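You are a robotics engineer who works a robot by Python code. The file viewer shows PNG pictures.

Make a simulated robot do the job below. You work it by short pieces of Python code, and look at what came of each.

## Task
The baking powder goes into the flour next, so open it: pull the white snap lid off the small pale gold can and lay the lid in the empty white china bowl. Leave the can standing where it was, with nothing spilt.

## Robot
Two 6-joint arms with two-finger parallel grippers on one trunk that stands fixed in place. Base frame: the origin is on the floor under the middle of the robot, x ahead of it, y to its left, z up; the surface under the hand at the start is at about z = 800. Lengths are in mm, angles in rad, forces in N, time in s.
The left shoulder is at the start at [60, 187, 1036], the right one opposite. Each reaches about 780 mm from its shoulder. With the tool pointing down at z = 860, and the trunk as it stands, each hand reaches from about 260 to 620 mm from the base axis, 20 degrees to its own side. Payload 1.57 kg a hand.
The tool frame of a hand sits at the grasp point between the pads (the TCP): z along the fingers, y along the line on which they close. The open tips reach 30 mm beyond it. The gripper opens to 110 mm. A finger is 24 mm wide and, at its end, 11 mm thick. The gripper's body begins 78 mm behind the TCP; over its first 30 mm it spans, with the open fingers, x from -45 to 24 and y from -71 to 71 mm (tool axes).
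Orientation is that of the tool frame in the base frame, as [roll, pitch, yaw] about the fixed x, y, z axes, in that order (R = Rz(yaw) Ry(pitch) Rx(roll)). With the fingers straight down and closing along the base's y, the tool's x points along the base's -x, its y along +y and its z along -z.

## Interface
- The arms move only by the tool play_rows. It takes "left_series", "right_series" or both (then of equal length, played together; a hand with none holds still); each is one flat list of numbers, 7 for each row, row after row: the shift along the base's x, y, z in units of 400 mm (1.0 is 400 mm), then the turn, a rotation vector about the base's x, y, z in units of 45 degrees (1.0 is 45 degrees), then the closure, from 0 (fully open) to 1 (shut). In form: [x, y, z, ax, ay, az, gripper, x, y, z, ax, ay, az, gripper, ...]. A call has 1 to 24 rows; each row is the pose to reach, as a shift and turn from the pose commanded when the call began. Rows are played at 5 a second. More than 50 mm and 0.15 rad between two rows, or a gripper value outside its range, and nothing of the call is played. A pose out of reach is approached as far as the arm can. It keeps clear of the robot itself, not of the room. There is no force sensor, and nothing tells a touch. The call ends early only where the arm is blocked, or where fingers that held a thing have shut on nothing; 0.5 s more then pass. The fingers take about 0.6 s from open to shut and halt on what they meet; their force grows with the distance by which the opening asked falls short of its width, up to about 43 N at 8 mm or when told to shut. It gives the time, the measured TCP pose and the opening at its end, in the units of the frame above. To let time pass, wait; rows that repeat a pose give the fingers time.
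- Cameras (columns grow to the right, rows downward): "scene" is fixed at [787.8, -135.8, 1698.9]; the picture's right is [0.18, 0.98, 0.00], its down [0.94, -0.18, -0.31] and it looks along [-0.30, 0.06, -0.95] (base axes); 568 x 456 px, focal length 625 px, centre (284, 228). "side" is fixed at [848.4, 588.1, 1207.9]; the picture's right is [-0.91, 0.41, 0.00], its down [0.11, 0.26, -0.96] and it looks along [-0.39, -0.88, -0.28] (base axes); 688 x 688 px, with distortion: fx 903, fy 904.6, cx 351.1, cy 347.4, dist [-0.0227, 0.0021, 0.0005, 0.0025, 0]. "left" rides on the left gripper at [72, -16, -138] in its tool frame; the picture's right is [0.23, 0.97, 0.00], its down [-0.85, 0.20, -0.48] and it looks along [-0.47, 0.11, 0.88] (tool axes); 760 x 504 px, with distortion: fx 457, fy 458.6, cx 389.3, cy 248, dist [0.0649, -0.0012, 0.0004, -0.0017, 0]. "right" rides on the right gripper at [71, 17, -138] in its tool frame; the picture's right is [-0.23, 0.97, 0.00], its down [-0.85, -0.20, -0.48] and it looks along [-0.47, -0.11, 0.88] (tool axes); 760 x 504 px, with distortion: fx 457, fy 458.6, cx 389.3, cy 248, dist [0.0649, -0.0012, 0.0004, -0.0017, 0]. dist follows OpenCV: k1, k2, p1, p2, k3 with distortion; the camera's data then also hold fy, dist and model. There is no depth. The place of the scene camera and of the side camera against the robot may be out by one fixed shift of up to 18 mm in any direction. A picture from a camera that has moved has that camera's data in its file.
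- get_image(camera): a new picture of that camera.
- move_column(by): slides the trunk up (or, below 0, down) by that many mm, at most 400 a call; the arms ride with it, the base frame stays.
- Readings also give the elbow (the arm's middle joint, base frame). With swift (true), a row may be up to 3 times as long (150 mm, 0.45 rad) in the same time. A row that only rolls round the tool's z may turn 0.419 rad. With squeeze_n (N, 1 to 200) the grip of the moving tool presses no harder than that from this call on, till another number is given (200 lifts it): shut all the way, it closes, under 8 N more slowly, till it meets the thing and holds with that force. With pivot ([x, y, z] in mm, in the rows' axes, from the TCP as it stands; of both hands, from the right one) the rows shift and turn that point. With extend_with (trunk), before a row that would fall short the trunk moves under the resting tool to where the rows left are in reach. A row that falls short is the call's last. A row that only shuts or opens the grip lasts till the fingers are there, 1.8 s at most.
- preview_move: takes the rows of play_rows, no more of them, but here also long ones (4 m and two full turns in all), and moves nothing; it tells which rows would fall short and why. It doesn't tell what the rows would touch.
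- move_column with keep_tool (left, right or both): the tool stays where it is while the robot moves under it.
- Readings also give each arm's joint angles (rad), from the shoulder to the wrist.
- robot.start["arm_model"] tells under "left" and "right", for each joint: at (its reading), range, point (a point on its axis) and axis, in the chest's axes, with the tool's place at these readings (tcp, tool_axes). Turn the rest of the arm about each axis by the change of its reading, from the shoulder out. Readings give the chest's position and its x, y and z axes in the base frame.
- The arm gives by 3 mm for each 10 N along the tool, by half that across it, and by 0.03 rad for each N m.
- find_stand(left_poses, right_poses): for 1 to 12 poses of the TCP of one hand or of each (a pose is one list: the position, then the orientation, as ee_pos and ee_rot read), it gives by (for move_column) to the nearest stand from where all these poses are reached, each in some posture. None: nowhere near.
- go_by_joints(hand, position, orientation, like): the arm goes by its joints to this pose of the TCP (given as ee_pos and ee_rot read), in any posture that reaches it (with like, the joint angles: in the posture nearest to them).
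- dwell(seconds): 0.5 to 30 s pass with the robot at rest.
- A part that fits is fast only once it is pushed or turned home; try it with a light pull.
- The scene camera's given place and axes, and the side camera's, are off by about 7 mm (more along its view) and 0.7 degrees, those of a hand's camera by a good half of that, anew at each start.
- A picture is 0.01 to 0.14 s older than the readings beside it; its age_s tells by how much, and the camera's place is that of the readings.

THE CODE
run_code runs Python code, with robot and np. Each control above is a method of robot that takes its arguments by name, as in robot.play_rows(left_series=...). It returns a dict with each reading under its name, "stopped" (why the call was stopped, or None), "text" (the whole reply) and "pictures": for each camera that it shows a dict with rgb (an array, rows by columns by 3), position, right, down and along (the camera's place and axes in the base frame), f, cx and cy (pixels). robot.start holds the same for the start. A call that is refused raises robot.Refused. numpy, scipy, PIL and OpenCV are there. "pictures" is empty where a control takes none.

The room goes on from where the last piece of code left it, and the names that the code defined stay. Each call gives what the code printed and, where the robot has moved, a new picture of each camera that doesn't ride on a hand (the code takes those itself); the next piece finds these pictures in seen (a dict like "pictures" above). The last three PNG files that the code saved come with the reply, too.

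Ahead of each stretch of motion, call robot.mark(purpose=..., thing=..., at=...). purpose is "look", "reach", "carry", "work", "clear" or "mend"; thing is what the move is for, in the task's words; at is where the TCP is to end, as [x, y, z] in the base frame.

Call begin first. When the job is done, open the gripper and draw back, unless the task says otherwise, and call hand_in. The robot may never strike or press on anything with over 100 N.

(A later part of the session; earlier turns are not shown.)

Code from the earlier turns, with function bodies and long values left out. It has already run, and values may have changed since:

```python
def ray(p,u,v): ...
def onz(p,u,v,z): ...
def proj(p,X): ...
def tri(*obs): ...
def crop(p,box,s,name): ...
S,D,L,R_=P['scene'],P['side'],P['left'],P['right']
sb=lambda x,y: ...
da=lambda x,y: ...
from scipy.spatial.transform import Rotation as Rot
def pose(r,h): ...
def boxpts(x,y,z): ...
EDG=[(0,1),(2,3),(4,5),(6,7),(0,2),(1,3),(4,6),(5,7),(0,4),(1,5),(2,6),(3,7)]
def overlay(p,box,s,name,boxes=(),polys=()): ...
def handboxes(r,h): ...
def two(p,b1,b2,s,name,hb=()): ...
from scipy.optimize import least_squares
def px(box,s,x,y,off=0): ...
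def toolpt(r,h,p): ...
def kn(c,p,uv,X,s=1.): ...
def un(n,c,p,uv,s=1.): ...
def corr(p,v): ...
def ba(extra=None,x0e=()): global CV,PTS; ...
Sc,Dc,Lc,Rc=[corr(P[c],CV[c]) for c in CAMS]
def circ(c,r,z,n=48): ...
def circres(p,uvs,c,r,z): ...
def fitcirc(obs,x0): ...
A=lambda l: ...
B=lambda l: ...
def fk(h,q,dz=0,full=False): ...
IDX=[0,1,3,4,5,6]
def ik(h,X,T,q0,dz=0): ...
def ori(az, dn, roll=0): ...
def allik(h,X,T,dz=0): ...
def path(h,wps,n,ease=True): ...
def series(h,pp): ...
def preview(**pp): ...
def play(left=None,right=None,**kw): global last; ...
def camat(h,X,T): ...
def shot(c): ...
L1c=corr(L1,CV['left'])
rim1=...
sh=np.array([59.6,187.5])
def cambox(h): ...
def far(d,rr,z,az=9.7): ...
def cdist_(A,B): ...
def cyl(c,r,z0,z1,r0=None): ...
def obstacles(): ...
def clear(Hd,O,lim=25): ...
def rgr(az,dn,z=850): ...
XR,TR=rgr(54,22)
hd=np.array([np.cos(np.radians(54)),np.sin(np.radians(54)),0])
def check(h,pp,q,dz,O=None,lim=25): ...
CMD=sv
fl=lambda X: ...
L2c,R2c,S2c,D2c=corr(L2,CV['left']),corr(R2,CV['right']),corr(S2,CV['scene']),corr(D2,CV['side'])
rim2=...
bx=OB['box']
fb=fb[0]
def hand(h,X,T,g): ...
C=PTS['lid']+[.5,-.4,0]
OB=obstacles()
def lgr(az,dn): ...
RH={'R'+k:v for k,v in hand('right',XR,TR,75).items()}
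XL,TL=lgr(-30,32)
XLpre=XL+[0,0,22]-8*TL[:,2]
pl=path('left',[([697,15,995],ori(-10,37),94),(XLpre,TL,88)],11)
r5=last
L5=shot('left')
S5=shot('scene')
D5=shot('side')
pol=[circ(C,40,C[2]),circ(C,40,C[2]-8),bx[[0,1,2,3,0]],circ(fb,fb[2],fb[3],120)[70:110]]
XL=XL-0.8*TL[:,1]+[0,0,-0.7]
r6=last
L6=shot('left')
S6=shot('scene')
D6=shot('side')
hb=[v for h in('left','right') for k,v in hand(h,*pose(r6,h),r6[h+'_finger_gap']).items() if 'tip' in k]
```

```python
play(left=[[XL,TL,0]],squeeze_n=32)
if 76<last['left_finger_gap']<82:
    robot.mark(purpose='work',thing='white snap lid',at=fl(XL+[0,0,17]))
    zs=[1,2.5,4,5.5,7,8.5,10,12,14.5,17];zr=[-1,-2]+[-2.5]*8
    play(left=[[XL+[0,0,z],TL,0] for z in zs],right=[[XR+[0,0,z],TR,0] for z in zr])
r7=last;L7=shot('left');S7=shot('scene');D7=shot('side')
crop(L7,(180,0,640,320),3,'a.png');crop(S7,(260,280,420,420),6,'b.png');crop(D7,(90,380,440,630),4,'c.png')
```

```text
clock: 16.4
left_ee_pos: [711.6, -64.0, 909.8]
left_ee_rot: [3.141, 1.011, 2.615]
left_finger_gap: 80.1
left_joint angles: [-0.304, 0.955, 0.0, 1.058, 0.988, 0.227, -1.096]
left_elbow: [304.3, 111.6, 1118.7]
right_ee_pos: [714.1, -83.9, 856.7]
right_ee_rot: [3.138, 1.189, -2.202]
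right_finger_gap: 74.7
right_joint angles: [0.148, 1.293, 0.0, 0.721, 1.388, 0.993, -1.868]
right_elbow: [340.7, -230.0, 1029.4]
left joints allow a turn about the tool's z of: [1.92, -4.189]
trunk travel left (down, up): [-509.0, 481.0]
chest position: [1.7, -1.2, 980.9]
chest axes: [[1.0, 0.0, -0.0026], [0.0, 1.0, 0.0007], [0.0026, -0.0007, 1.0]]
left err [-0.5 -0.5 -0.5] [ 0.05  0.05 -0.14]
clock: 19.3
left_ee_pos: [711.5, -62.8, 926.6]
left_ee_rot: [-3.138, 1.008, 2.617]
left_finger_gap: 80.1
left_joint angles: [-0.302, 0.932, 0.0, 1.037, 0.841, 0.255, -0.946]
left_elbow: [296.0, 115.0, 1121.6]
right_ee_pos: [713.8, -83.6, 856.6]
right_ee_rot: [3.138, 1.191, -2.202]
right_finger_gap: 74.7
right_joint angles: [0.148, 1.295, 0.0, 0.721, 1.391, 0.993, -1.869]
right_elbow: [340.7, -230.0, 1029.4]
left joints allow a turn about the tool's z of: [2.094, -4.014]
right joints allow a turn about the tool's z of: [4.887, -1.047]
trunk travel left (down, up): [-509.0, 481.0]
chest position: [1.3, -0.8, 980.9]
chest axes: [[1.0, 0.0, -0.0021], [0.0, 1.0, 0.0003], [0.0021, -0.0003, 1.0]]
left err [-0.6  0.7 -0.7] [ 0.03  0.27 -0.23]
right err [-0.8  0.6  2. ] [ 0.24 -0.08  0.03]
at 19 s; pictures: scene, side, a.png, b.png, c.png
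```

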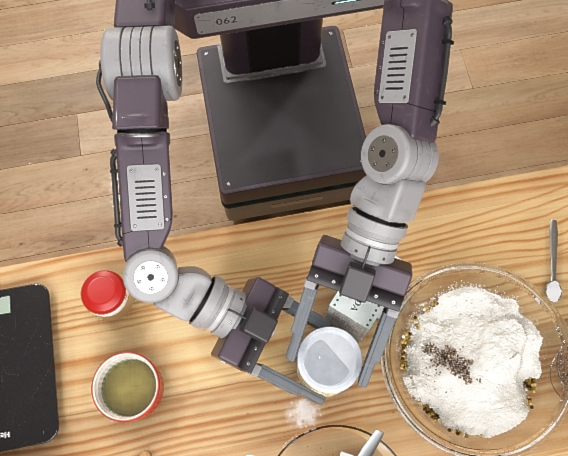

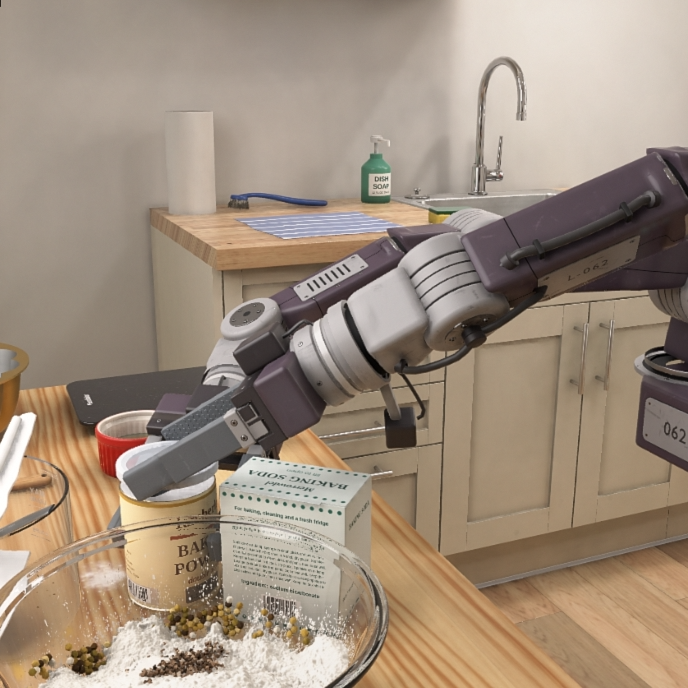

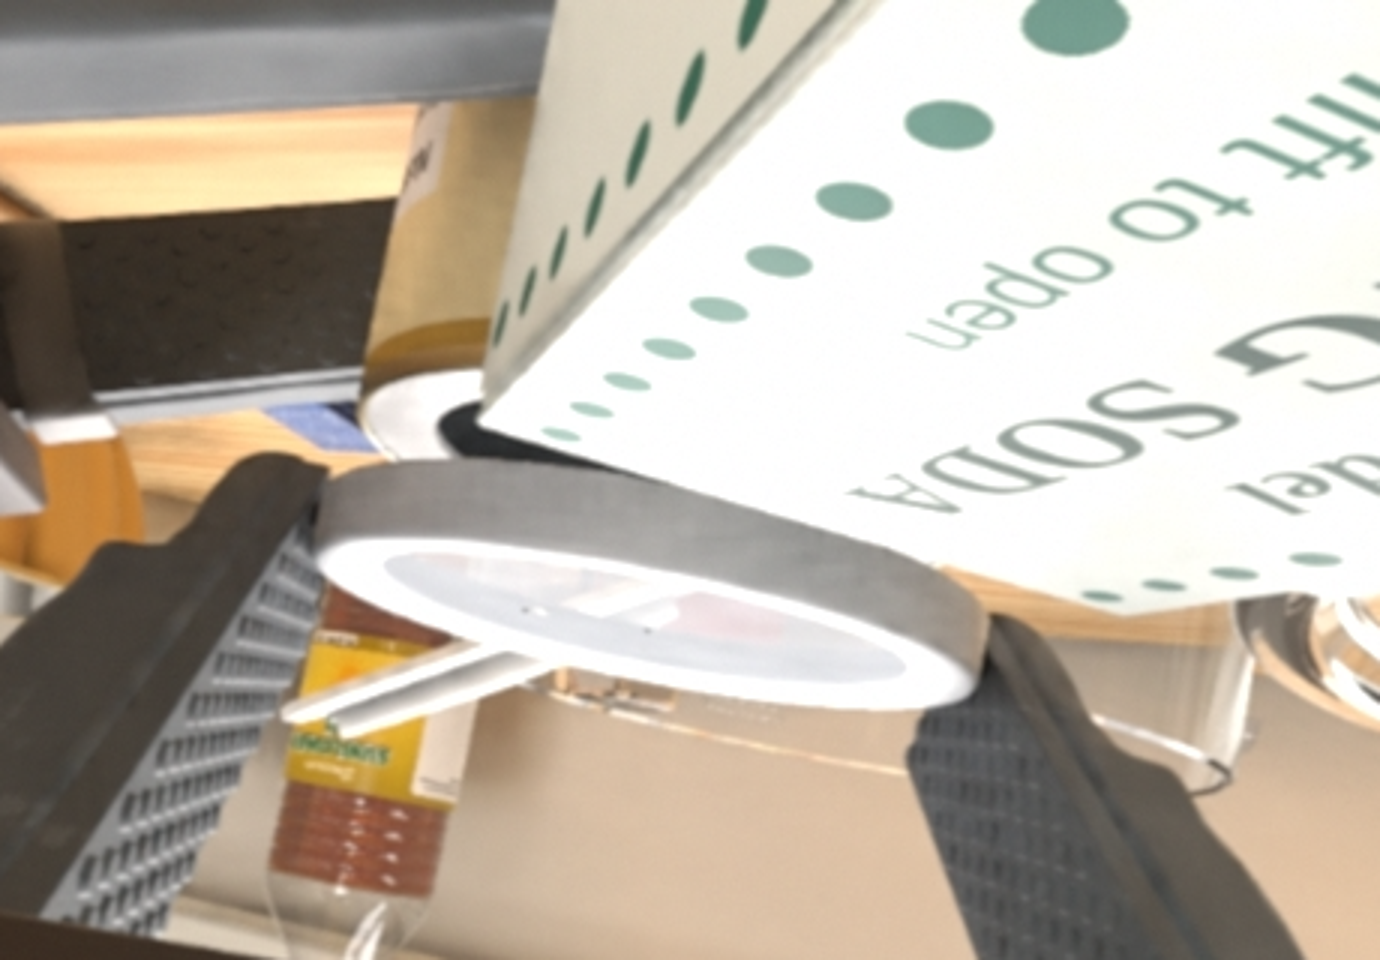

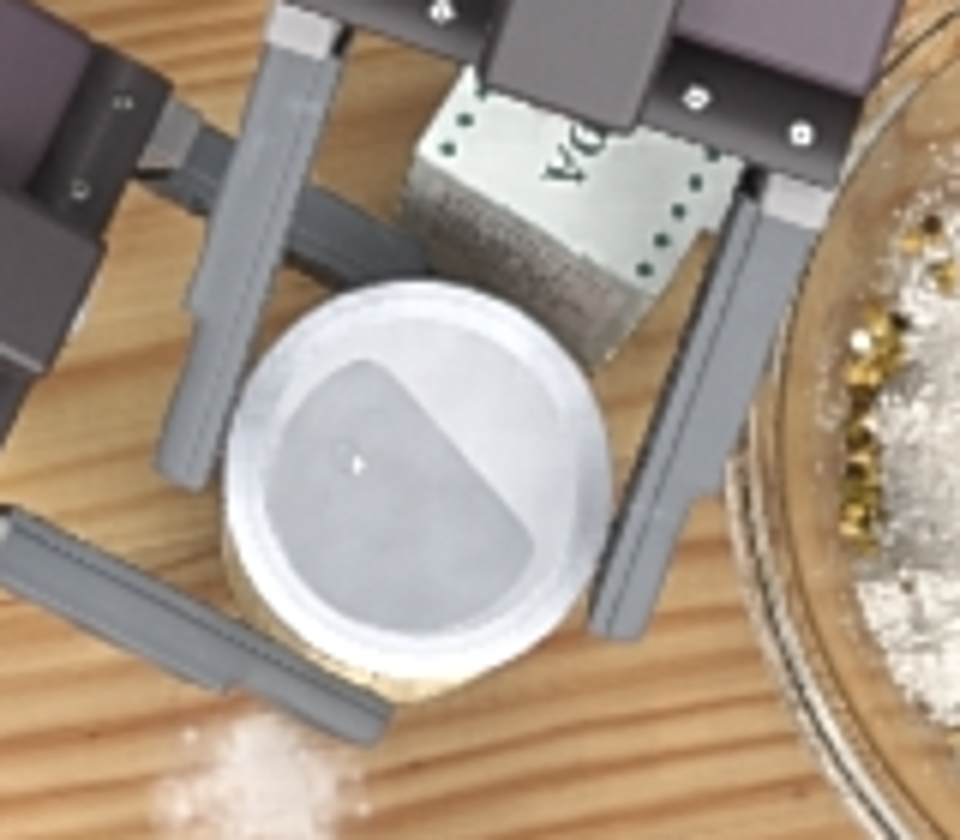

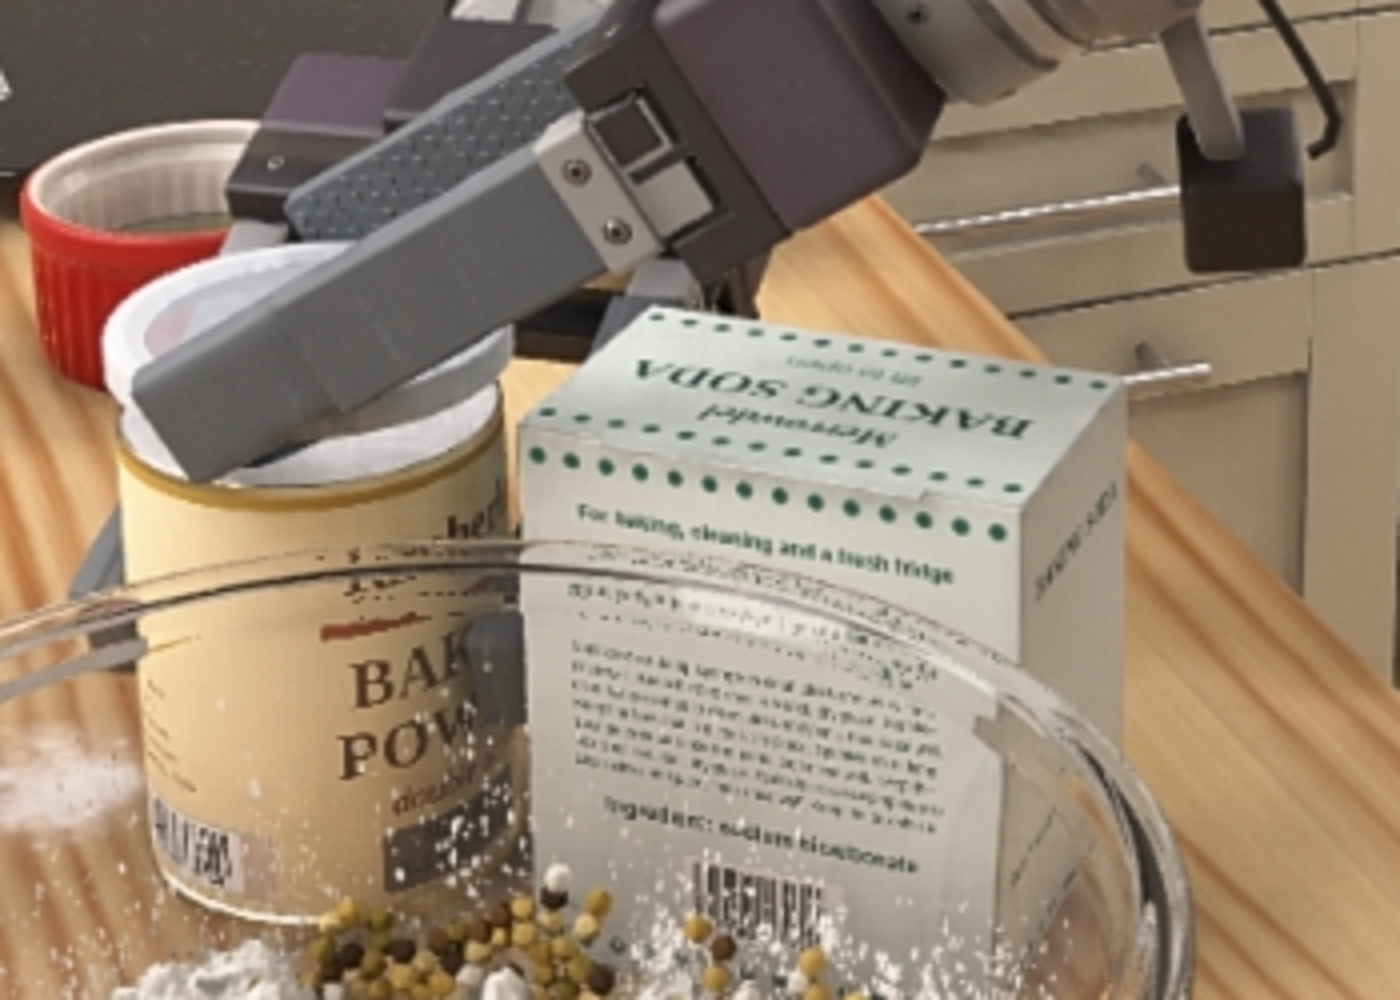

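```python
BW=np.array([890.5,331.4,85.6,865.2])
prof=[(85.6,865),(76,856),(71,845),(64,832),(54,820),(40,809),(33,802)]
pb=[circ(BW,r,z) for r,z in prof]
print('handle end',onz(Lc,630,227,812),onz(L1c,598,4,812),'neck',onz(Lc,588,250,818),onz(L1c,440,-4,818))
for z in (825,835,845):print(z,'head tip',onz(L2c,455,92,z).round(),onz(Sc,552,385,z).round(),onz(Sc,550,372,z).round(),'far side',onz(L2c,510,120,z).round(),onz(L1c,270,17,z).round(),onz(L2c,755,38,z).round(),'near',onz(Lc,412,343,z).round(),onz(Lc,470,310,z).round(),onz(Lc,530,290,z).round())
overlay(L1c,(100,0,460,160),4,'a.png',polys=pb);overlay(L2c,(390,0,760,210),4,'b.png',polys=pb);crop(L,(370,190,670,370),5,'c.png')
```

```text
handle end [561.04050743 441.95478532 812.        ] [564.43423182 452.80989808 812.        ] neck [595.26149994 406.96125405 818.        ] [671.79054652 379.7332457  818.        ]
825 head tip [870. 260. 825.] [805. 226. 825.] [788. 229. 825.] far side [876. 328. 825.] [819. 321. 825.] [696. 372. 825.] near [764. 248. 825.] [699. 303. 825.] [656. 361. 825.]
835 head tip [855. 252. 835.] [805. 222. 835.] [788. 225. 835.] far side [861. 317. 835.] [810. 316. 835.] [689. 359. 835.] near [756. 245. 835.] [693. 299. 835.] [650. 356. 835.]
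845 head tip [839. 244. 845.] [805. 218. 845.] [788. 220. 845.] far side [845. 306. 845.] [800. 311. 845.] [681. 346. 845.] near [748. 243. 845.] [686. 295. 845.] [645. 351. 845.]
at 19 s; pictures: a.png, b.png, c.png
```

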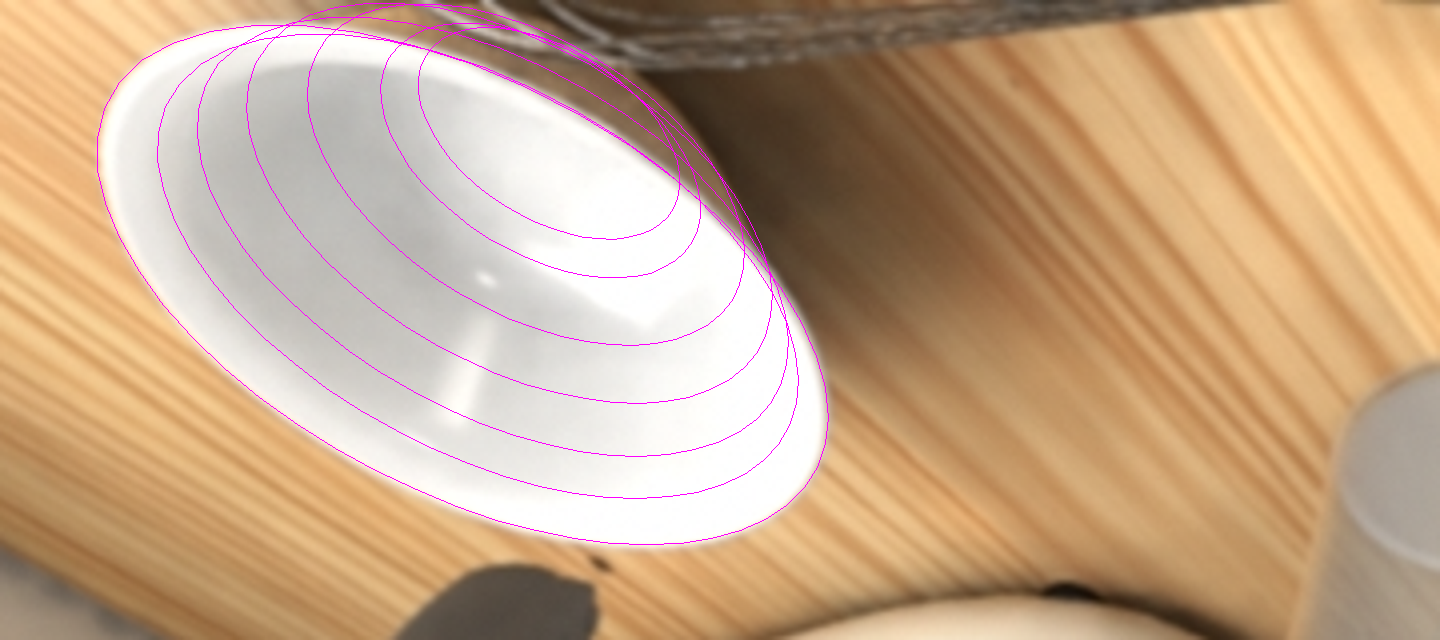

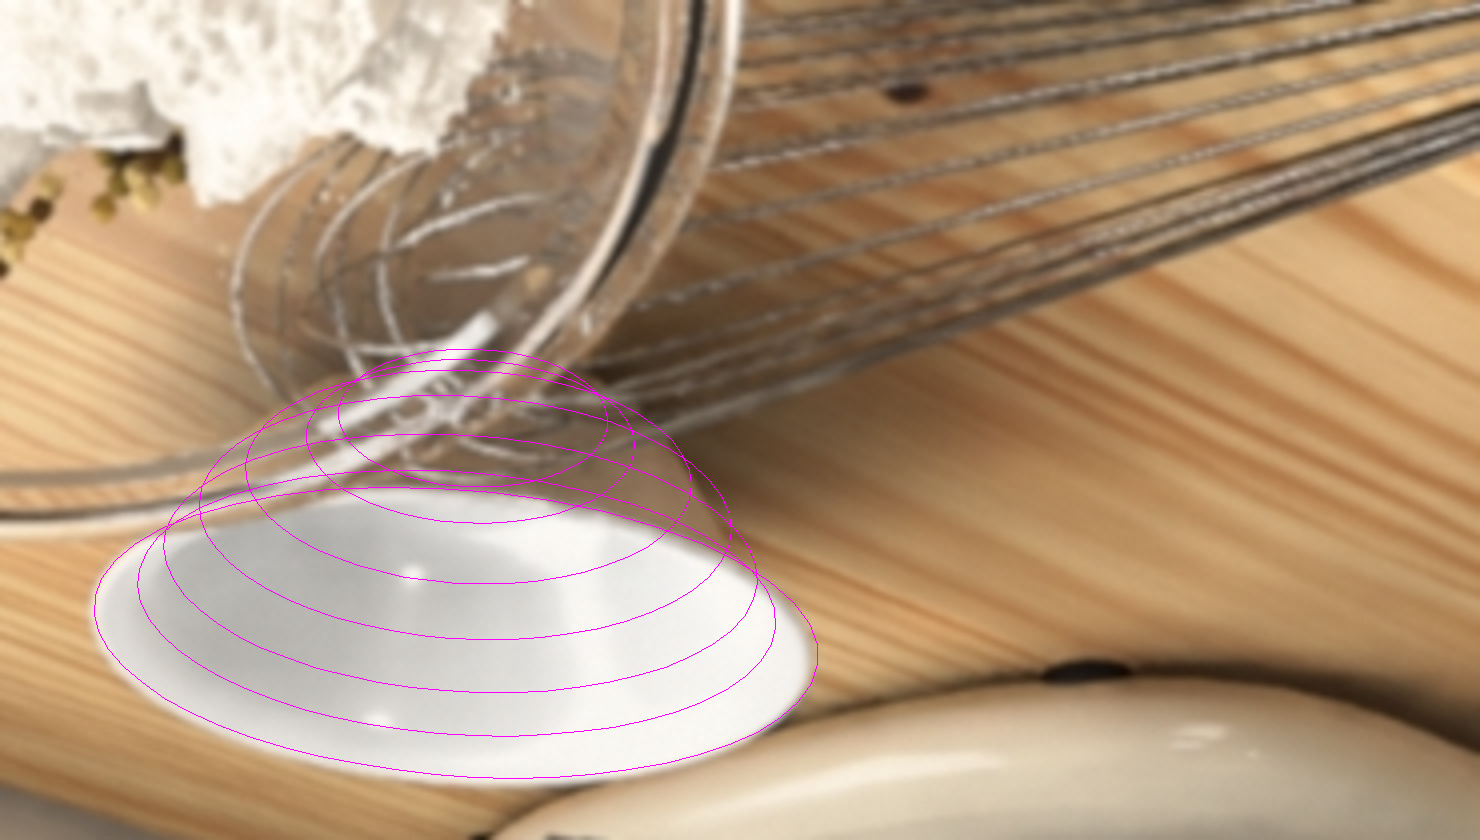

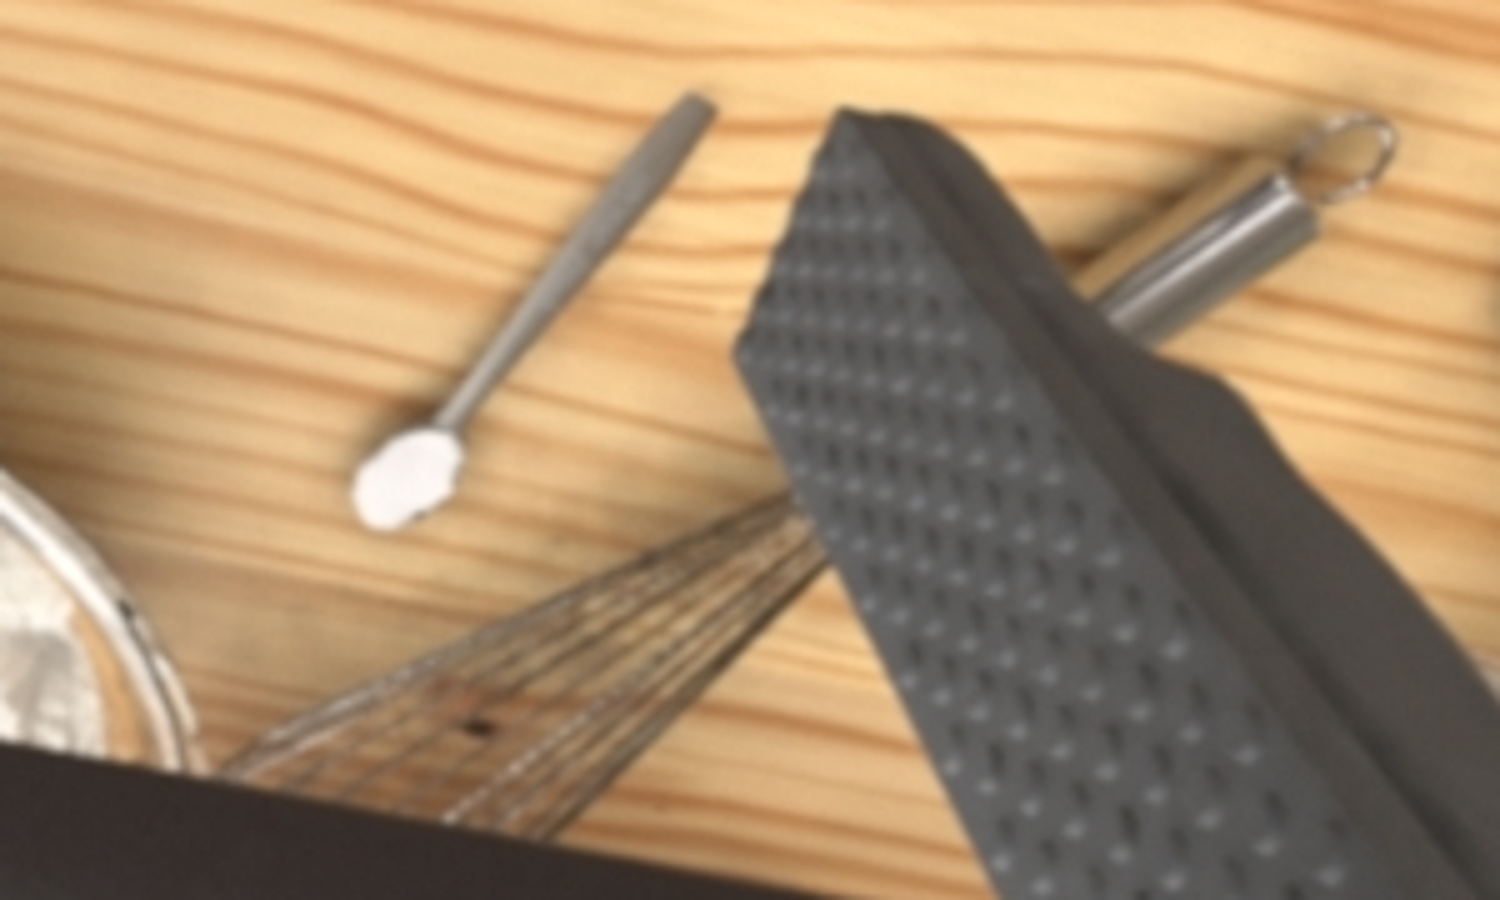

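```python
wr=[ray(L2c,*px((390,0),4,*q)) for q in [(233,290),(270,180),(285,400),(470,482),(560,462),(750,415),(1100,285),(1478,150)]]
wr+=[ray(L1c,*px((100,0),4,*q)) for q in [(420,0),(480,40),(560,66),(680,70),(900,48),(1280,2)]]
wr+=[ray(Lc,*px((370,190),5,*q)) for q in [(220,770),(400,665),(600,570),(785,492),(545,840),(700,690),(830,565)]]
wr+=[ray(Sc,*u) for u in B([(1162,600),(1195,525),(1200,715)])]
def wres(x):
    t=np.linspace(0,1,200)[:,None];Pp=x[:3]*(1-t)+x[3:6]*t;r=8*(1-t[:,0])+x[6]*t[:,0]
    return [np.min(np.linalg.norm(np.cross(Pp-o,d),axis=1)-r) for o,d in wr]+[(x[5]-x[6]-800)*.5]
o=least_squares(wres,[645,370,820,790,265,838,38]);WK=o.x;print(WK.round(1),o.fun.round(1))
sph=Rot.random(150,random_state=1).apply([0,0,1.]);sph=np.vstack([sph,[[0,0,1]]])
OB['whisk']=np.vstack([WK[:3]+11*sph[::6],WK[3:6]+WK[6]*sph])
OB['whandle']=np.vstack([WK[:3]+12*sph[::6],np.array([561,445,812])+12*sph[::6]])
OB['spoon']=np.vstack([cyl((680,275),16,800,816),cyl((574,312),5,800,810)])
OB['mjug']=cyl((718,549),65,800,960)
OB['mixer']=boxpts((850,1150),(500,750),(800,1150))
# bowl: inner surface profile (r,z) and signed clearance of points
def bowlclear(Pts,BW=BW):
    ip=np.array([(0,-56),(25,-55),(40,-50),(51,-42),(60,-31),(67,-19),(72,-9),(77,-3),(82,0.5),(85.6,0),(86,-3),(76,-12),(70,-25)],float);ip[:,0]*=BW[2]/85.6
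    q=np.stack([np.linalg.norm(Pts[:,:2]-BW[:2],axis=1),Pts[:,2]-BW[3]],1)
    a=ip[:-1];d=ip[1:]-a;t=np.clip(((q[:,None]-a)*d).sum(2)/(d*d).sum(1),0,1);ds=np.linalg.norm(q[:,None]-a-t[...,None]*d,axis=2).min(1)
    ins=(q[:,0]<BW[2])&(q[:,1]<np.interp(q[:,0],ip[:10,0],ip[:10,1]))
    return np.where(ins,-ds,ds).min()
def edges(Bx): return np.vstack([np.linspace(Bx[a],Bx[b],20) for a,b in EDG])
X0,T0=lgr(-30,32)
LID=(cyl(C,40.3,C[2]-8,C[2])-X0)@T0;LIDC=np.array([7,0,22.])
def place(d,yaw,z,dist=538,aim=0,shz=981):
    # lid centre on the line shoulder->bowl (+aim mm to the left); tool yawed against that line
    u=BW[:2]-sh;a0=np.arctan2(u[1],u[0])+aim/800
    T=ori(np.degrees(a0)+yaw,d);v=T@(LIDC+[0,0,243]);wz=z-v[2];rh=np.sqrt(dist**2-(wz-shz)**2)
    e=np.array([np.cos(a0),np.sin(a0)]);b=e@v[:2];s=b+np.sqrt(b*b-v[:2]@v[:2]+rh*rh)
    return np.r_[sh+s*e,z]-T@LIDC,T
OBp={k:OB[k] for k in('flour','whisk','whandle','spoon','table','mjug')}
for aim in (0,15):
  for yaw in(-8,0,8):
    for d in(12,16,20,25):
        for z in np.arange(895,850,-1.):
            X,T=place(d,yaw,z,aim=aim);H=hand('left',X,T,86)
            cf=bowlclear(np.vstack([edges(H[k]) for k in('tip+','tip-','fin+','fin-')]));cl=bowlclear(X+LID@T.T)
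            if cf<3 or cl<1:break
        c=X+T@LIDC;print(aim,yaw,d,'lid',c.round(),'off',np.linalg.norm(c[:2]-BW[:2]).round(),cf.round(1),cl.round(1),clear(H,OBp,15),ik('left',X,T,[.2,1.4,0,.5,-np.sign(yaw)*1.5,.2,np.sign(yaw)*1.5],-55)[0][IDX].round(2))
```

```text
[650.  373.2 825.  802.1 261.1 836.3  37.9] [ 2.9  0.9 -1.1 -0.2  1.   3.2  0.2 -1.5 -5.1 -3.1  0.7  3.   2.2  0.2 -3.3  1.   1.  -0.9  0.  -0.6 -1.  -0.5  0.1  1.3 -0.8]
0 -8 12 lid [839. 322. 882.] off 53.0 11.1 0.6 [(9.7, 'fin-', 'whisk'), (10.6, 'tip-', 'whisk')] [ 0.24  1.42  0.46  2.02  0.22 -2.07]
0 -8 16 lid [835. 322. 877.] off 57.0 5.0 0.3 [(6.0, 'fin-', 'whisk'), (6.4, 'tip-', 'whisk')] [ 0.24  1.4   0.46  1.59  0.2  -1.65]
0 -8 20 lid [829. 321. 876.] off 62.0 2.9 2.5 [(4.8, 'tip-', 'whisk'), (5.9, 'fin-', 'whisk')] [ 0.24  1.37  0.46  1.1   0.21 -1.16]
0 -8 25 lid [820. 319. 876.] off 72.0 2.7 5.7 [(1.9, 'tip-', 'whisk'), (8.3, 'fin-', 'whisk')] [ 0.23  1.33  0.46  0.69  0.29 -0.75]
0 0 12 lid [842. 323. 883.] off 49.0 14.4 0.2 [(7.7, 'fin-', 'flour'), (8.0, 'palm', 'flour'), (13.0, 'fin-', 'whisk')] [ 0.17  1.42  0.46  0.   -0.1  -0.  ]
0 0 16 lid [838. 322. 878.] off 53.0 9.0 0.5 [(8.0, 'palm', 'flour'), (8.1, 'fin-', 'flour'), (9.5, 'fin-', 'whisk'), (10.7, 'tip-', 'whisk')] [ 0.17  1.4   0.46  0.03 -0.01 -0.03]
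0 0 20 lid [833. 321. 874.] off 59.0 3.7 0.6 [(5.9, 'fin-', 'whisk'), (6.4, 'tip-', 'whisk'), (8.0, 'palm', 'flour'), (8.4, 'fin-', 'flour')] [ 0.17  1.37  0.46 -0.    0.09  0.  ]
0 0 25 lid [823. 320. 876.] off 68.0 2.4 5.8 [(6.3, 'tip-', 'whisk'), (8.5, 'fin-', 'whisk'), (10.0, 'palm', 'flour'), (11.5, 'fin-', 'flour')] [ 0.17  1.33  0.46 -0.    0.22  0.  ]
0 8 12 lid [839. 322. 882.] off 53.0 11.1 0.9 [(0.0, 'fin-', 'flour'), (0.0, 'palm', 'flour'), (10.2, 'wrist', 'flour'), (12.7, 'fin-', 'whisk')] [ 0.1   1.42  0.46 -2.01  0.22  2.07]
0 8 16 lid [835. 322. 878.] off 57.0 5.9 0.8 [(0.0, 'fin-', 'flour'), (0.0, 'palm', 'flour'), (10.4, 'fin-', 'whisk'), (11.0, 'wrist', 'flour'), (12.7, 'tip-', 'whisk')] [ 0.11  1.4   0.46 -1.57  0.2   1.63]
0 8 20 lid [829. 321. 876.] off 62.0 2.9 2.8 [(0.0, 'palm', 'flour'), (2.2, 'fin-', 'flour'), (9.0, 'fin-', 'whisk'), (9.7, 'tip-', 'whisk'), (13.1, 'wrist', 'flour')] [ 0.11  1.37  0.46 -1.1   0.21  1.16]
0 8 25 lid [820. 319. 876.] off 72.0 2.7 5.5 [(5.4, 'palm', 'flour'), (5.5, 'fin-', 'flour'), (8.0, 'tip-', 'whisk'), (9.2, 'fin-', 'whisk')] [ 0.11  1.33  0.46 -0.69  0.29  0.75]
15 -8 12 lid [836. 337. 881.] off 55.0 9.5 0.8 [(12.1, 'fin-', 'whisk'), (13.7, 'tip-', 'whisk'), (14.9, 'cam', 'whisk')] [ 0.26  1.43  0.46  2.03  0.22 -2.08]
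15 -8 16 lid [832. 336. 877.] off 59.0 4.5 1.0 [(9.4, 'fin-', 'whisk'), (10.6, 'tip-', 'whisk')] [ 0.26  1.4   0.46  1.59  0.2  -1.65]
15 -8 20 lid [827. 335. 876.] off 64.0 2.9 3.1 [(9.0, 'tip-', 'whisk'), (9.7, 'fin-', 'whisk')] [ 0.25  1.37  0.46  1.1   0.21 -1.16]
15 -8 25 lid [817. 333. 876.] off 73.0 2.4 6.0 [(5.2, 'tip-', 'whisk'), (11.4, 'fin-', 'whisk')] [ 0.25  1.33  0.46  0.69  0.29 -0.75]
15 0 12 lid [840. 338. 883.] off 51.0 10.8 0.3 [] [ 0.19  1.42  0.46  0.   -0.1  -0.  ]
15 0 16 lid [836. 337. 879.] off 55.0 6.3 0.3 [(12.8, 'fin-', 'whisk'), (14.9, 'tip-', 'whisk')] [ 0.19  1.4   0.46  0.04 -0.01 -0.04]
15 0 20 lid [830. 336. 876.] off 61.0 2.9 1.5 [(10.3, 'fin-', 'whisk'), (11.9, 'tip-', 'whisk')] [ 0.19  1.37  0.46 -0.    0.09  0.  ]
15 0 25 lid [821. 334. 876.] off 70.0 2.9 5.1 [(9.6, 'tip-', 'whisk'), (10.9, 'fin-', 'whisk')] [ 0.19  1.33  0.46 -0.    0.22  0.  ]
15 8 12 lid [836. 337. 883.] off 55.0 10.7 0.9 [(2.2, 'palm', 'flour'), (7.1, 'fin-', 'flour'), (14.7, 'fin-', 'whisk')] [ 0.12  1.42  0.46 -2.01  0.22  2.06]
15 8 16 lid [832. 336. 879.] off 59.0 6.3 0.6 [(3.5, 'palm', 'flour'), (8.8, 'fin-', 'flour'), (12.8, 'fin-', 'whisk')] [ 0.12  1.4   0.46 -1.56  0.2   1.62]
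15 8 20 lid [827. 335. 875.] off 64.0 2.4 0.4 [(5.4, 'palm', 'flour'), (9.9, 'fin-', 'whisk'), (10.4, 'fin-', 'flour'), (11.7, 'tip-', 'whisk')] [ 0.13  1.37  0.46 -1.11  0.21  1.17]
15 8 25 lid [817. 333. 872.] off 73.0 4.3 0.9 [(6.9, 'fin-', 'whisk'), (7.6, 'tip-', 'whisk'), (8.4, 'palm', 'flour'), (12.7, 'fin-', 'flour')] [ 0.13  1.34  0.46 -0.7   0.28  0.77]
at 19 s; pictures: none, as the robot has not moved
```

```python
XH,TH=place(24,-9,945,dist=522,aim=8);print(XH)
lift=XL+[-3,8,70]
pl=path('left',[(lift,ori(-28,32),0),([752,150,1000],ori(-14,28),0),(XH,TH,0)],16)
O2={k:v for k,v in OB.items() if k!='lid'}
ql=check('left',[[x,t,80] for x,t,g in pl],last['left_joint angles'],-55,O2,30)
for x,t,g in pl:print(clear({'lid':x+LID@t.T},O2,40),end='')
XP,TP=place(10,-5,885,dist=539.5,aim=8);print(XP,XP+TP@LIDC,clear(hand('left',XP,TP,86),OBp,20))
sv=CMD['left'];CMD['left']=pl[-1];p2=path('left',[(XP,TP,0)],8);CMD['left']=sv
check('left',[[x,t,80] for x,t,g in p2],ql,-55,O2,20)
preview(left=pl+p2)
XRout=XR-115*hd+[0,0,50]
pr=path('right',[(XR-55*hd+[0,0,10],TR,84),(XRout,TR,84)],7)
check('right',pr,last['right_joint angles'],-55,{**O2,**hand('left',*CMD['left'][:2],80)},15)
```

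```text
[781.07008722 322.63622428 960.34302435]
[711. -63. 942.] 80 [-0.31  0.92  1.    0.7   0.28 -0.79] 0.0 [(27.1, 'tip+', 'can'), (27.2, 'tip-', 'can'), (28.5, 'tip+', 'flour')]
[709. -59. 971.] 80 [-0.31  0.88  0.97  0.53  0.33 -0.61] 0.0 []
[709. -51. 983.] 80 [-0.3   0.85  0.99  0.46  0.33 -0.53] 0.0 []
[713. -32. 988.] 80 [-0.28  0.82  1.02  0.47  0.3  -0.53] 0.0 []
[719.  -5. 992.] 80 [-0.23  0.8   1.05  0.52  0.29 -0.59] 0.0 []
[726.  29. 996.] 80 [-0.18  0.79  1.07  0.6   0.29 -0.68] 0.0 []
[734.  66. 998.] 80 [-0.11  0.79  1.07  0.69  0.3  -0.78] 0.0 []
[743. 104. 999.] 80 [-0.05  0.81  1.05  0.76  0.32 -0.85] 0.0 []
[ 750.  138. 1000.] 80 [ 0.01  0.82  1.02  0.8   0.33 -0.9 ] 0.0 []
[755. 169. 999.] 80 [ 0.06  0.84  1.    0.82  0.33 -0.92] 0.0 []
[761. 198. 996.] 80 [ 0.1   0.86  0.98  0.85  0.32 -0.95] 0.0 []
[766. 228. 990.] 80 [ 0.14  0.89  0.95  0.88  0.3  -0.97] 0.0 []
[771. 258. 983.] 80 [ 0.17  0.93  0.91  0.9   0.29 -1.  ] 0.0 []
[776. 287. 973.] 80 [ 0.21  0.98  0.86  0.92  0.28 -1.01] 0.0 []
[779. 311. 965.] 80 [ 0.24  1.03  0.81  0.92  0.27 -1.  ] 0.0 []
[781. 323. 960.] 80 [ 0.25  1.05  0.78  0.91  0.27 -0.99] 0.0 []
[(20.4, 'lid', 'box'), (31.5, 'lid', 'can'), (35.1, 'lid', 'flour')][][][][][][][][][][][][][][][][822.23623441 329.25880014 895.71391418] [842.59576564 331.18273645 885.        ] [(13.5, 'cam', 'spoon'), (14.2, 'fin-', 'whisk'), (16.9, 'tip-', 'whisk'), (17.0, 'cam', 'whisk')]
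[784. 323. 956.] 80 [ 0.25  1.07  0.78  1.    0.24 -1.08] 0.0 []
[789. 324. 948.] 80 [ 0.25  1.1   0.78  1.22  0.21 -1.29] 0.0 []
[795. 325. 938.] 80 [ 0.24  1.14  0.76  1.54  0.18 -1.6 ] 0.0 []
[802. 326. 928.] 80 [ 0.24  1.19  0.73  1.86  0.18 -1.92] 0.0 []
[808. 327. 918.] 80 [ 0.23  1.25  0.68  2.13  0.19 -2.18] 0.0 []
[815. 328. 908.] 80 [ 0.23  1.33  0.59  2.3   0.19 -2.34] 0.0 []
[820. 329. 900.] 80 [ 0.23  1.41  0.49  2.35  0.19 -2.39] 0.0 [(18.5, 'fin-', 'whisk')]
[822. 329. 896.] 80 [ 0.22  1.46  0.4   2.3   0.17 -2.33] 0.0 [(13.5, 'cam', 'spoon'), (15.1, 'fin-', 'whisk'), (17.0, 'cam', 'whisk'), (17.8, 'tip-', 'whisk')]
every row is in reach
[709. -92. 856.] 14 [ 0.17  1.29  0.73  1.39  1.01 -1.88] 0.0 [(0.0, 'fin+', 'can'), (0.0, 'fin-', 'can'), (0.0, 'tip+', 'can'), (0.0, 'tip-', 'can')]
[ 698. -107.  859.] 43 [ 0.2   1.23  0.85  1.41  1.03 -1.95] 0.0 [(0.0, 'tip+', 'can'), (0.0, 'tip-', 'can'), (11.9, 'fin-', 'can'), (12.6, 'fin+', 'can')]
[ 684. -126.  866.] 78 [ 0.24  1.17  0.96  1.42  1.05 -2.01] 0.0 []
[ 672. -143.  875.] 84 [ 0.28  1.12  1.04  1.41  1.08 -2.04] 0.0 []
[ 660. -159.  888.] 84 [ 0.32  1.06  1.1   1.4   1.11 -2.06] 0.0 []
[ 651. -171.  900.] 84 [ 0.35  1.02  1.14  1.38  1.14 -2.06] 0.0 []
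[ 647. -177.  907.] 84 [ 0.36  1.    1.15  1.37  1.15 -2.05] 0.0 []
at 19 s; pictures: scene, side
```

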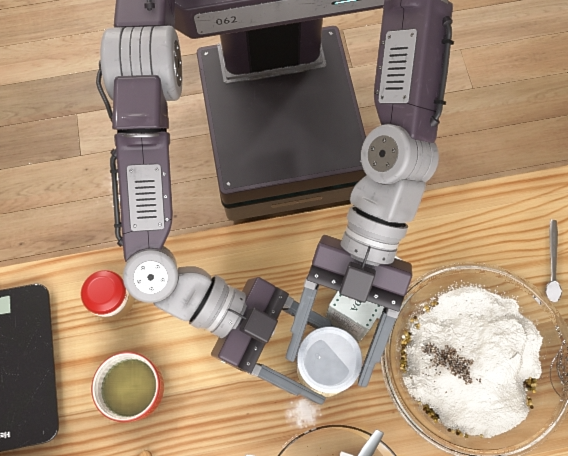

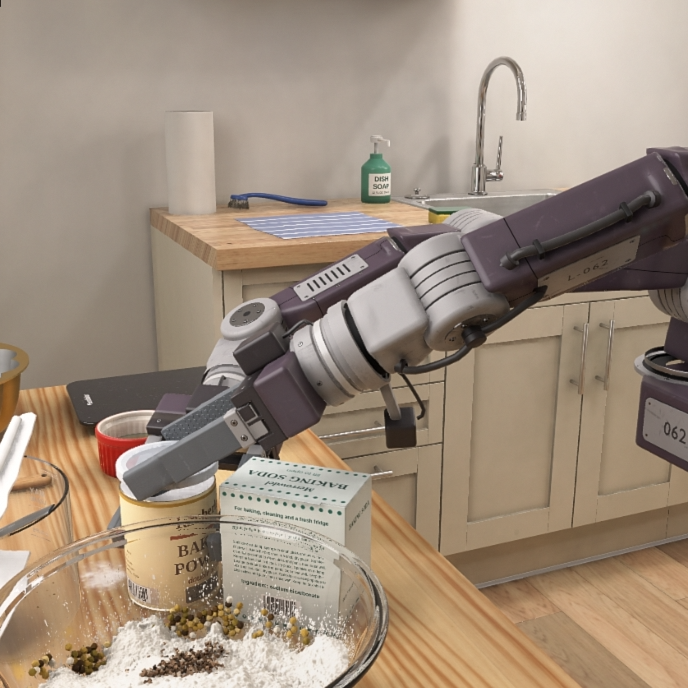

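```python
XRout=XR-125*hd+[0,0,75]
robot.mark(purpose='clear',thing='small pale gold can',at=fl(XRout))
play(right=[[CMD['right'][0],TR,85]])
if last['right_finger_gap']>81:
    play(right=path('right',[(XR-55*hd+[0,0,10],TR,85),(XRout,TR,85)],7))
    robot.mark(purpose='carry',thing='white snap lid',at=fl(XP))
    play(left=path('left',[(lift,ori(-28,32),0),([752,150,1000],ori(-14,28),0),(XH,TH,0)],15))
r8=last;L8=shot('left');L8c=corr(L8,CV['left'])
overlay(L8c,(0,0,760,360),2,'a.png',polys=pb[:1]+[circ(WK[3:5],2,WK[5]+WK[6])])
```

```text
clock: 20.0
left_ee_pos: [712.0, -63.2, 926.8]
left_ee_rot: [3.142, 1.01, 2.615]
left_finger_gap: 80.1
left_joint angles: [-0.304, 0.932, 0.0, 1.038, 0.843, 0.255, -0.946]
left_elbow: [296.0, 115.0, 1121.6]
right_ee_pos: [714.9, -83.5, 854.9]
right_ee_rot: [3.136, 1.19, -2.205]
right_finger_gap: 85.4
right_joint angles: [0.15, 1.299, 0.0, 0.721, 1.393, 0.993, -1.873]
right_elbow: [342.1, -228.7, 1028.4]
right joints allow a turn about the tool's z of: [4.887, -1.047]
trunk travel left (down, up): [-509.0, 481.0]
chest position: [1.8, -1.2, 980.8]
chest axes: [[1.0, -0.0001, -0.0027], [0.0001, 1.0, 0.0006], [0.0027, -0.0006, 1.0]]
right err [0.3 0.7 0.3] [ 0.22 -0.01 -0.04]
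clock: 22.0
left_ee_pos: [711.8, -63.3, 926.6]
left_ee_rot: [3.141, 1.01, 2.615]
left_finger_gap: 80.1
left_joint angles: [-0.302, 0.932, 0.0, 1.037, 0.841, 0.255, -0.946]
left_elbow: [296.0, 115.0, 1121.6]
right_ee_pos: [639.4, -184.9, 932.5]
right_ee_rot: [3.136, 1.19, -2.205]
right_finger_gap: 85.4
right_joint angles: [0.384, 0.923, 0.0, 1.194, 1.353, 1.176, -2.028]
right_elbow: [289.1, -278.3, 1126.9]
right joints allow a turn about the tool's z of: [4.887, -0.873]
trunk travel left (down, up): [-509.0, 481.0]
chest position: [1.5, -1.4, 980.9]
chest axes: [[1.0, 0.0, -0.0023], [0.0, 1.0, 0.0009], [0.0023, -0.0009, 1.0]]
right err [-1.7  0.4  0.4] [ 0.22 -0.01 -0.04]
clock: 25.4
left_ee_pos: [781.5, 321.9, 959.6]
left_ee_rot: [3.133, 1.154, -3.126]
left_finger_gap: 80.1
left_joint angles: [0.255, 1.031, 0.0, 0.826, 0.991, 0.25, -1.073]
left_elbow: [316.4, 253.4, 1098.4]
right_ee_pos: [640.3, -184.5, 932.4]
right_ee_rot: [3.137, 1.19, -2.203]
right_finger_gap: 85.4
right_joint angles: [0.384, 0.925, 0.0, 1.194, 1.353, 1.176, -2.026]
right_elbow: [289.1, -278.3, 1126.9]
left joints allow a turn about the tool's z of: [1.92, -4.014]
trunk travel left (down, up): [-509.0, 481.0]
chest position: [1.6, -0.6, 980.9]
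chest axes: [[1.0, 0.0, -0.0024], [0.0, 1.0, 0.0001], [0.0024, -0.0001, 1.0]]
left err [ 0.4 -0.7 -0.7] [ 0.2  -0.12 -0.05]
at 25 s; pictures: scene, side, a.png
```

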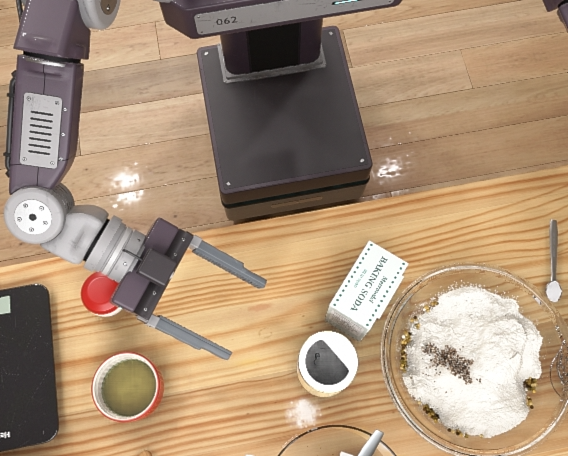

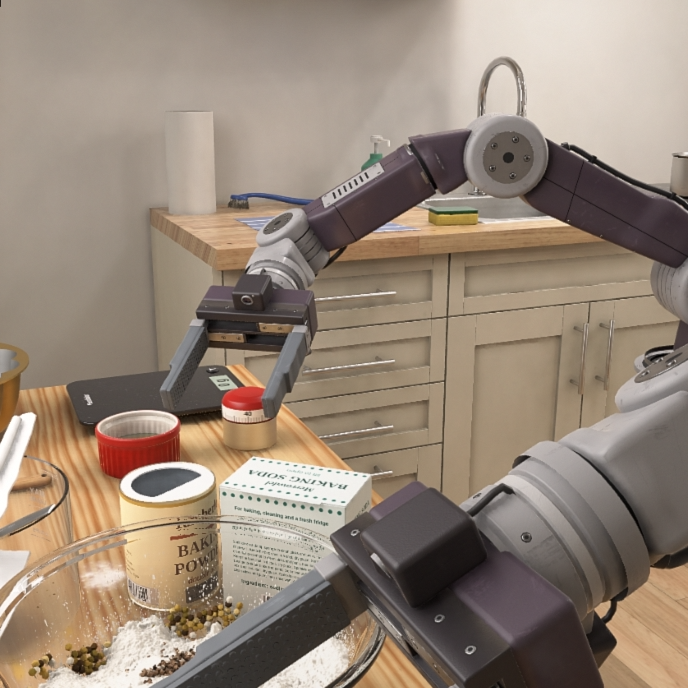

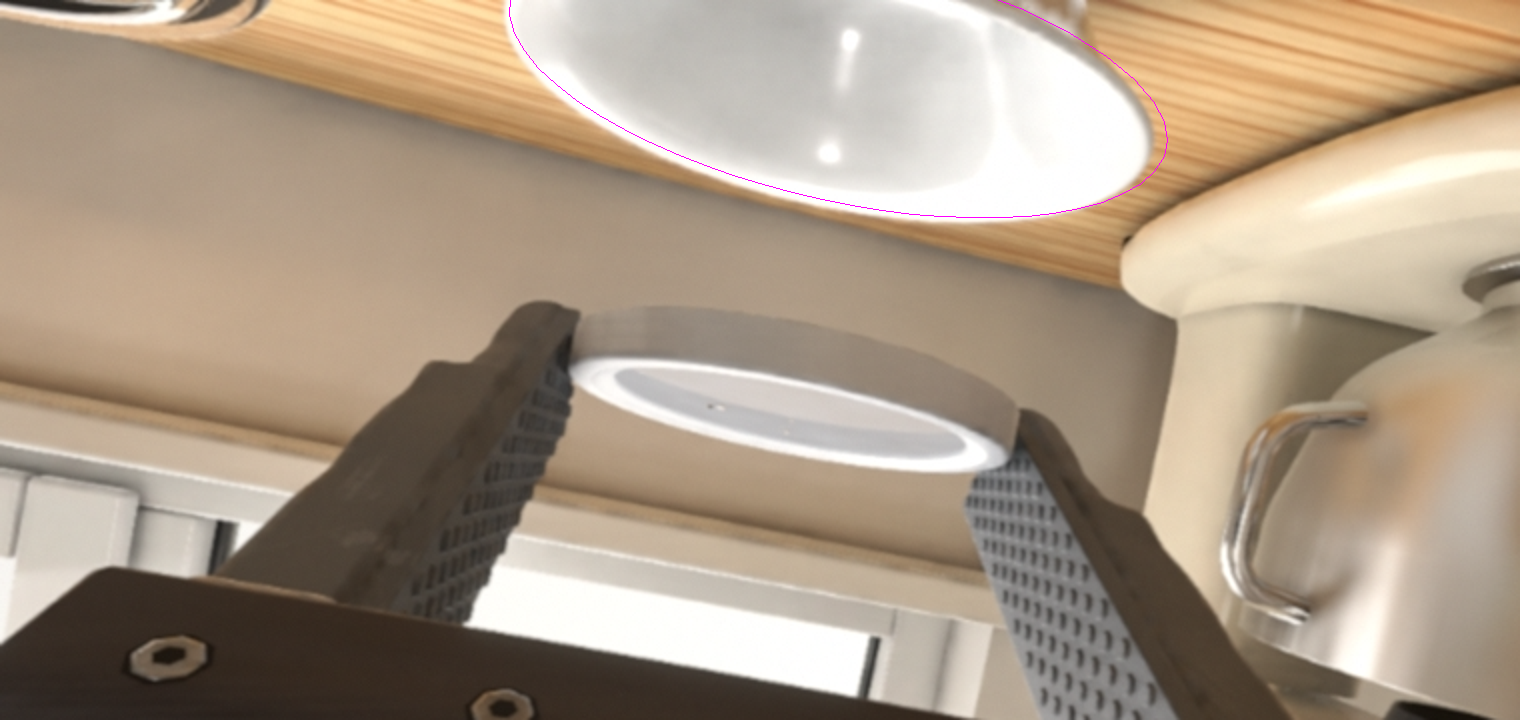

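```python
rim3=[px((0,0),2,*q) for q in [(503,5),(530,72),(610,130),(720,180),(840,212),(970,223),(1080,210),(1135,180),(1153,138),(1125,84),(1070,42),(1000,7)]]
b3=fitcirc([(L1c,rim1),(L2c,rim2),(L8c,rim3)],BW);print(b3,fitcirc([(L1c,rim1),(L8c,rim3)],BW),fitcirc([(L2c,rim2),(L8c,rim3)],BW))
BW=b3[0];pb=[circ(BW,r*BW[2]/85.6,z+(BW[3]-865)*(z-802)/63) for r,z in prof]
t,R=pose(r8,'left');Ld=t+LID@R.T
overlay(L8c,(220,0,620,260),3.5,'a.png',polys=pb[:1]+[Ld[:32],Ld[32:]])
two(seen['side'],(100,440,240,630),(0,0,1,1),5,'b.png');crop(seen['scene'],(270,300,400,440),7,'c.png')
for d in(6,8,10,12,14):
    for z in np.arange(905,850,-1.):
        X,T=place(d,-5,z,dist=540,aim=8);H=hand('left',X,T,86)
        cf=bowlclear(np.vstack([edges(H[k]) for k in('tip+','tip-','fin+','fin-')]),BW);cl=bowlclear(X+LID@T.T,BW)
        if cf<3 or cl<1:break
    c=X+T@LIDC;print(d,'lid',c.round(),'off',np.linalg.norm(c[:2]-BW[:2]).round(),'rear',np.linalg.norm((X+LID@T.T)[:32,:2]-BW[:2],axis=1).max().round(),cf.round(1),cl.round(1),clear(H,OBp,20))
```

```text
(array([887.1, 329.1,  84.4, 867.5]), np.float64(2.5)) (array([886.5, 329.1,  84.1, 867.8]), np.float64(2.3)) (array([887.7, 328.9,  84.7, 867.2]), np.float64(2.6))
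6 lid [845. 330. 887.] off 42.0 rear 77.0 15.2 0.6 [(2.5, 'cam', 'spoon'), (11.9, 'cam', 'whisk'), (13.7, 'fin-', 'whisk'), (13.9, 'cam', 'table'), (17.5, 'tip-', 'whisk'), (19.1, 'palm', 'whisk')]
8 lid [844. 330. 887.] off 43.0 rear 78.0 15.5 0.9 [(8.8, 'cam', 'spoon'), (14.4, 'cam', 'whisk'), (14.8, 'fin-', 'whisk'), (18.1, 'tip-', 'whisk')]
10 lid [844. 330. 887.] off 44.0 rear 79.0 15.6 1.0 [(15.2, 'cam', 'spoon'), (15.8, 'fin-', 'whisk'), (17.5, 'cam', 'whisk'), (18.5, 'tip-', 'whisk')]
12 lid [842. 329. 886.] off 45.0 rear 81.0 14.5 0.6 [(15.6, 'fin-', 'whisk'), (17.8, 'tip-', 'whisk')]
14 lid [840. 329. 884.] off 47.0 rear 84.0 12.3 0.2 [(14.3, 'fin-', 'whisk'), (16.2, 'tip-', 'whisk')]
at 25 s; pictures: a.png, b.png, c.png
```

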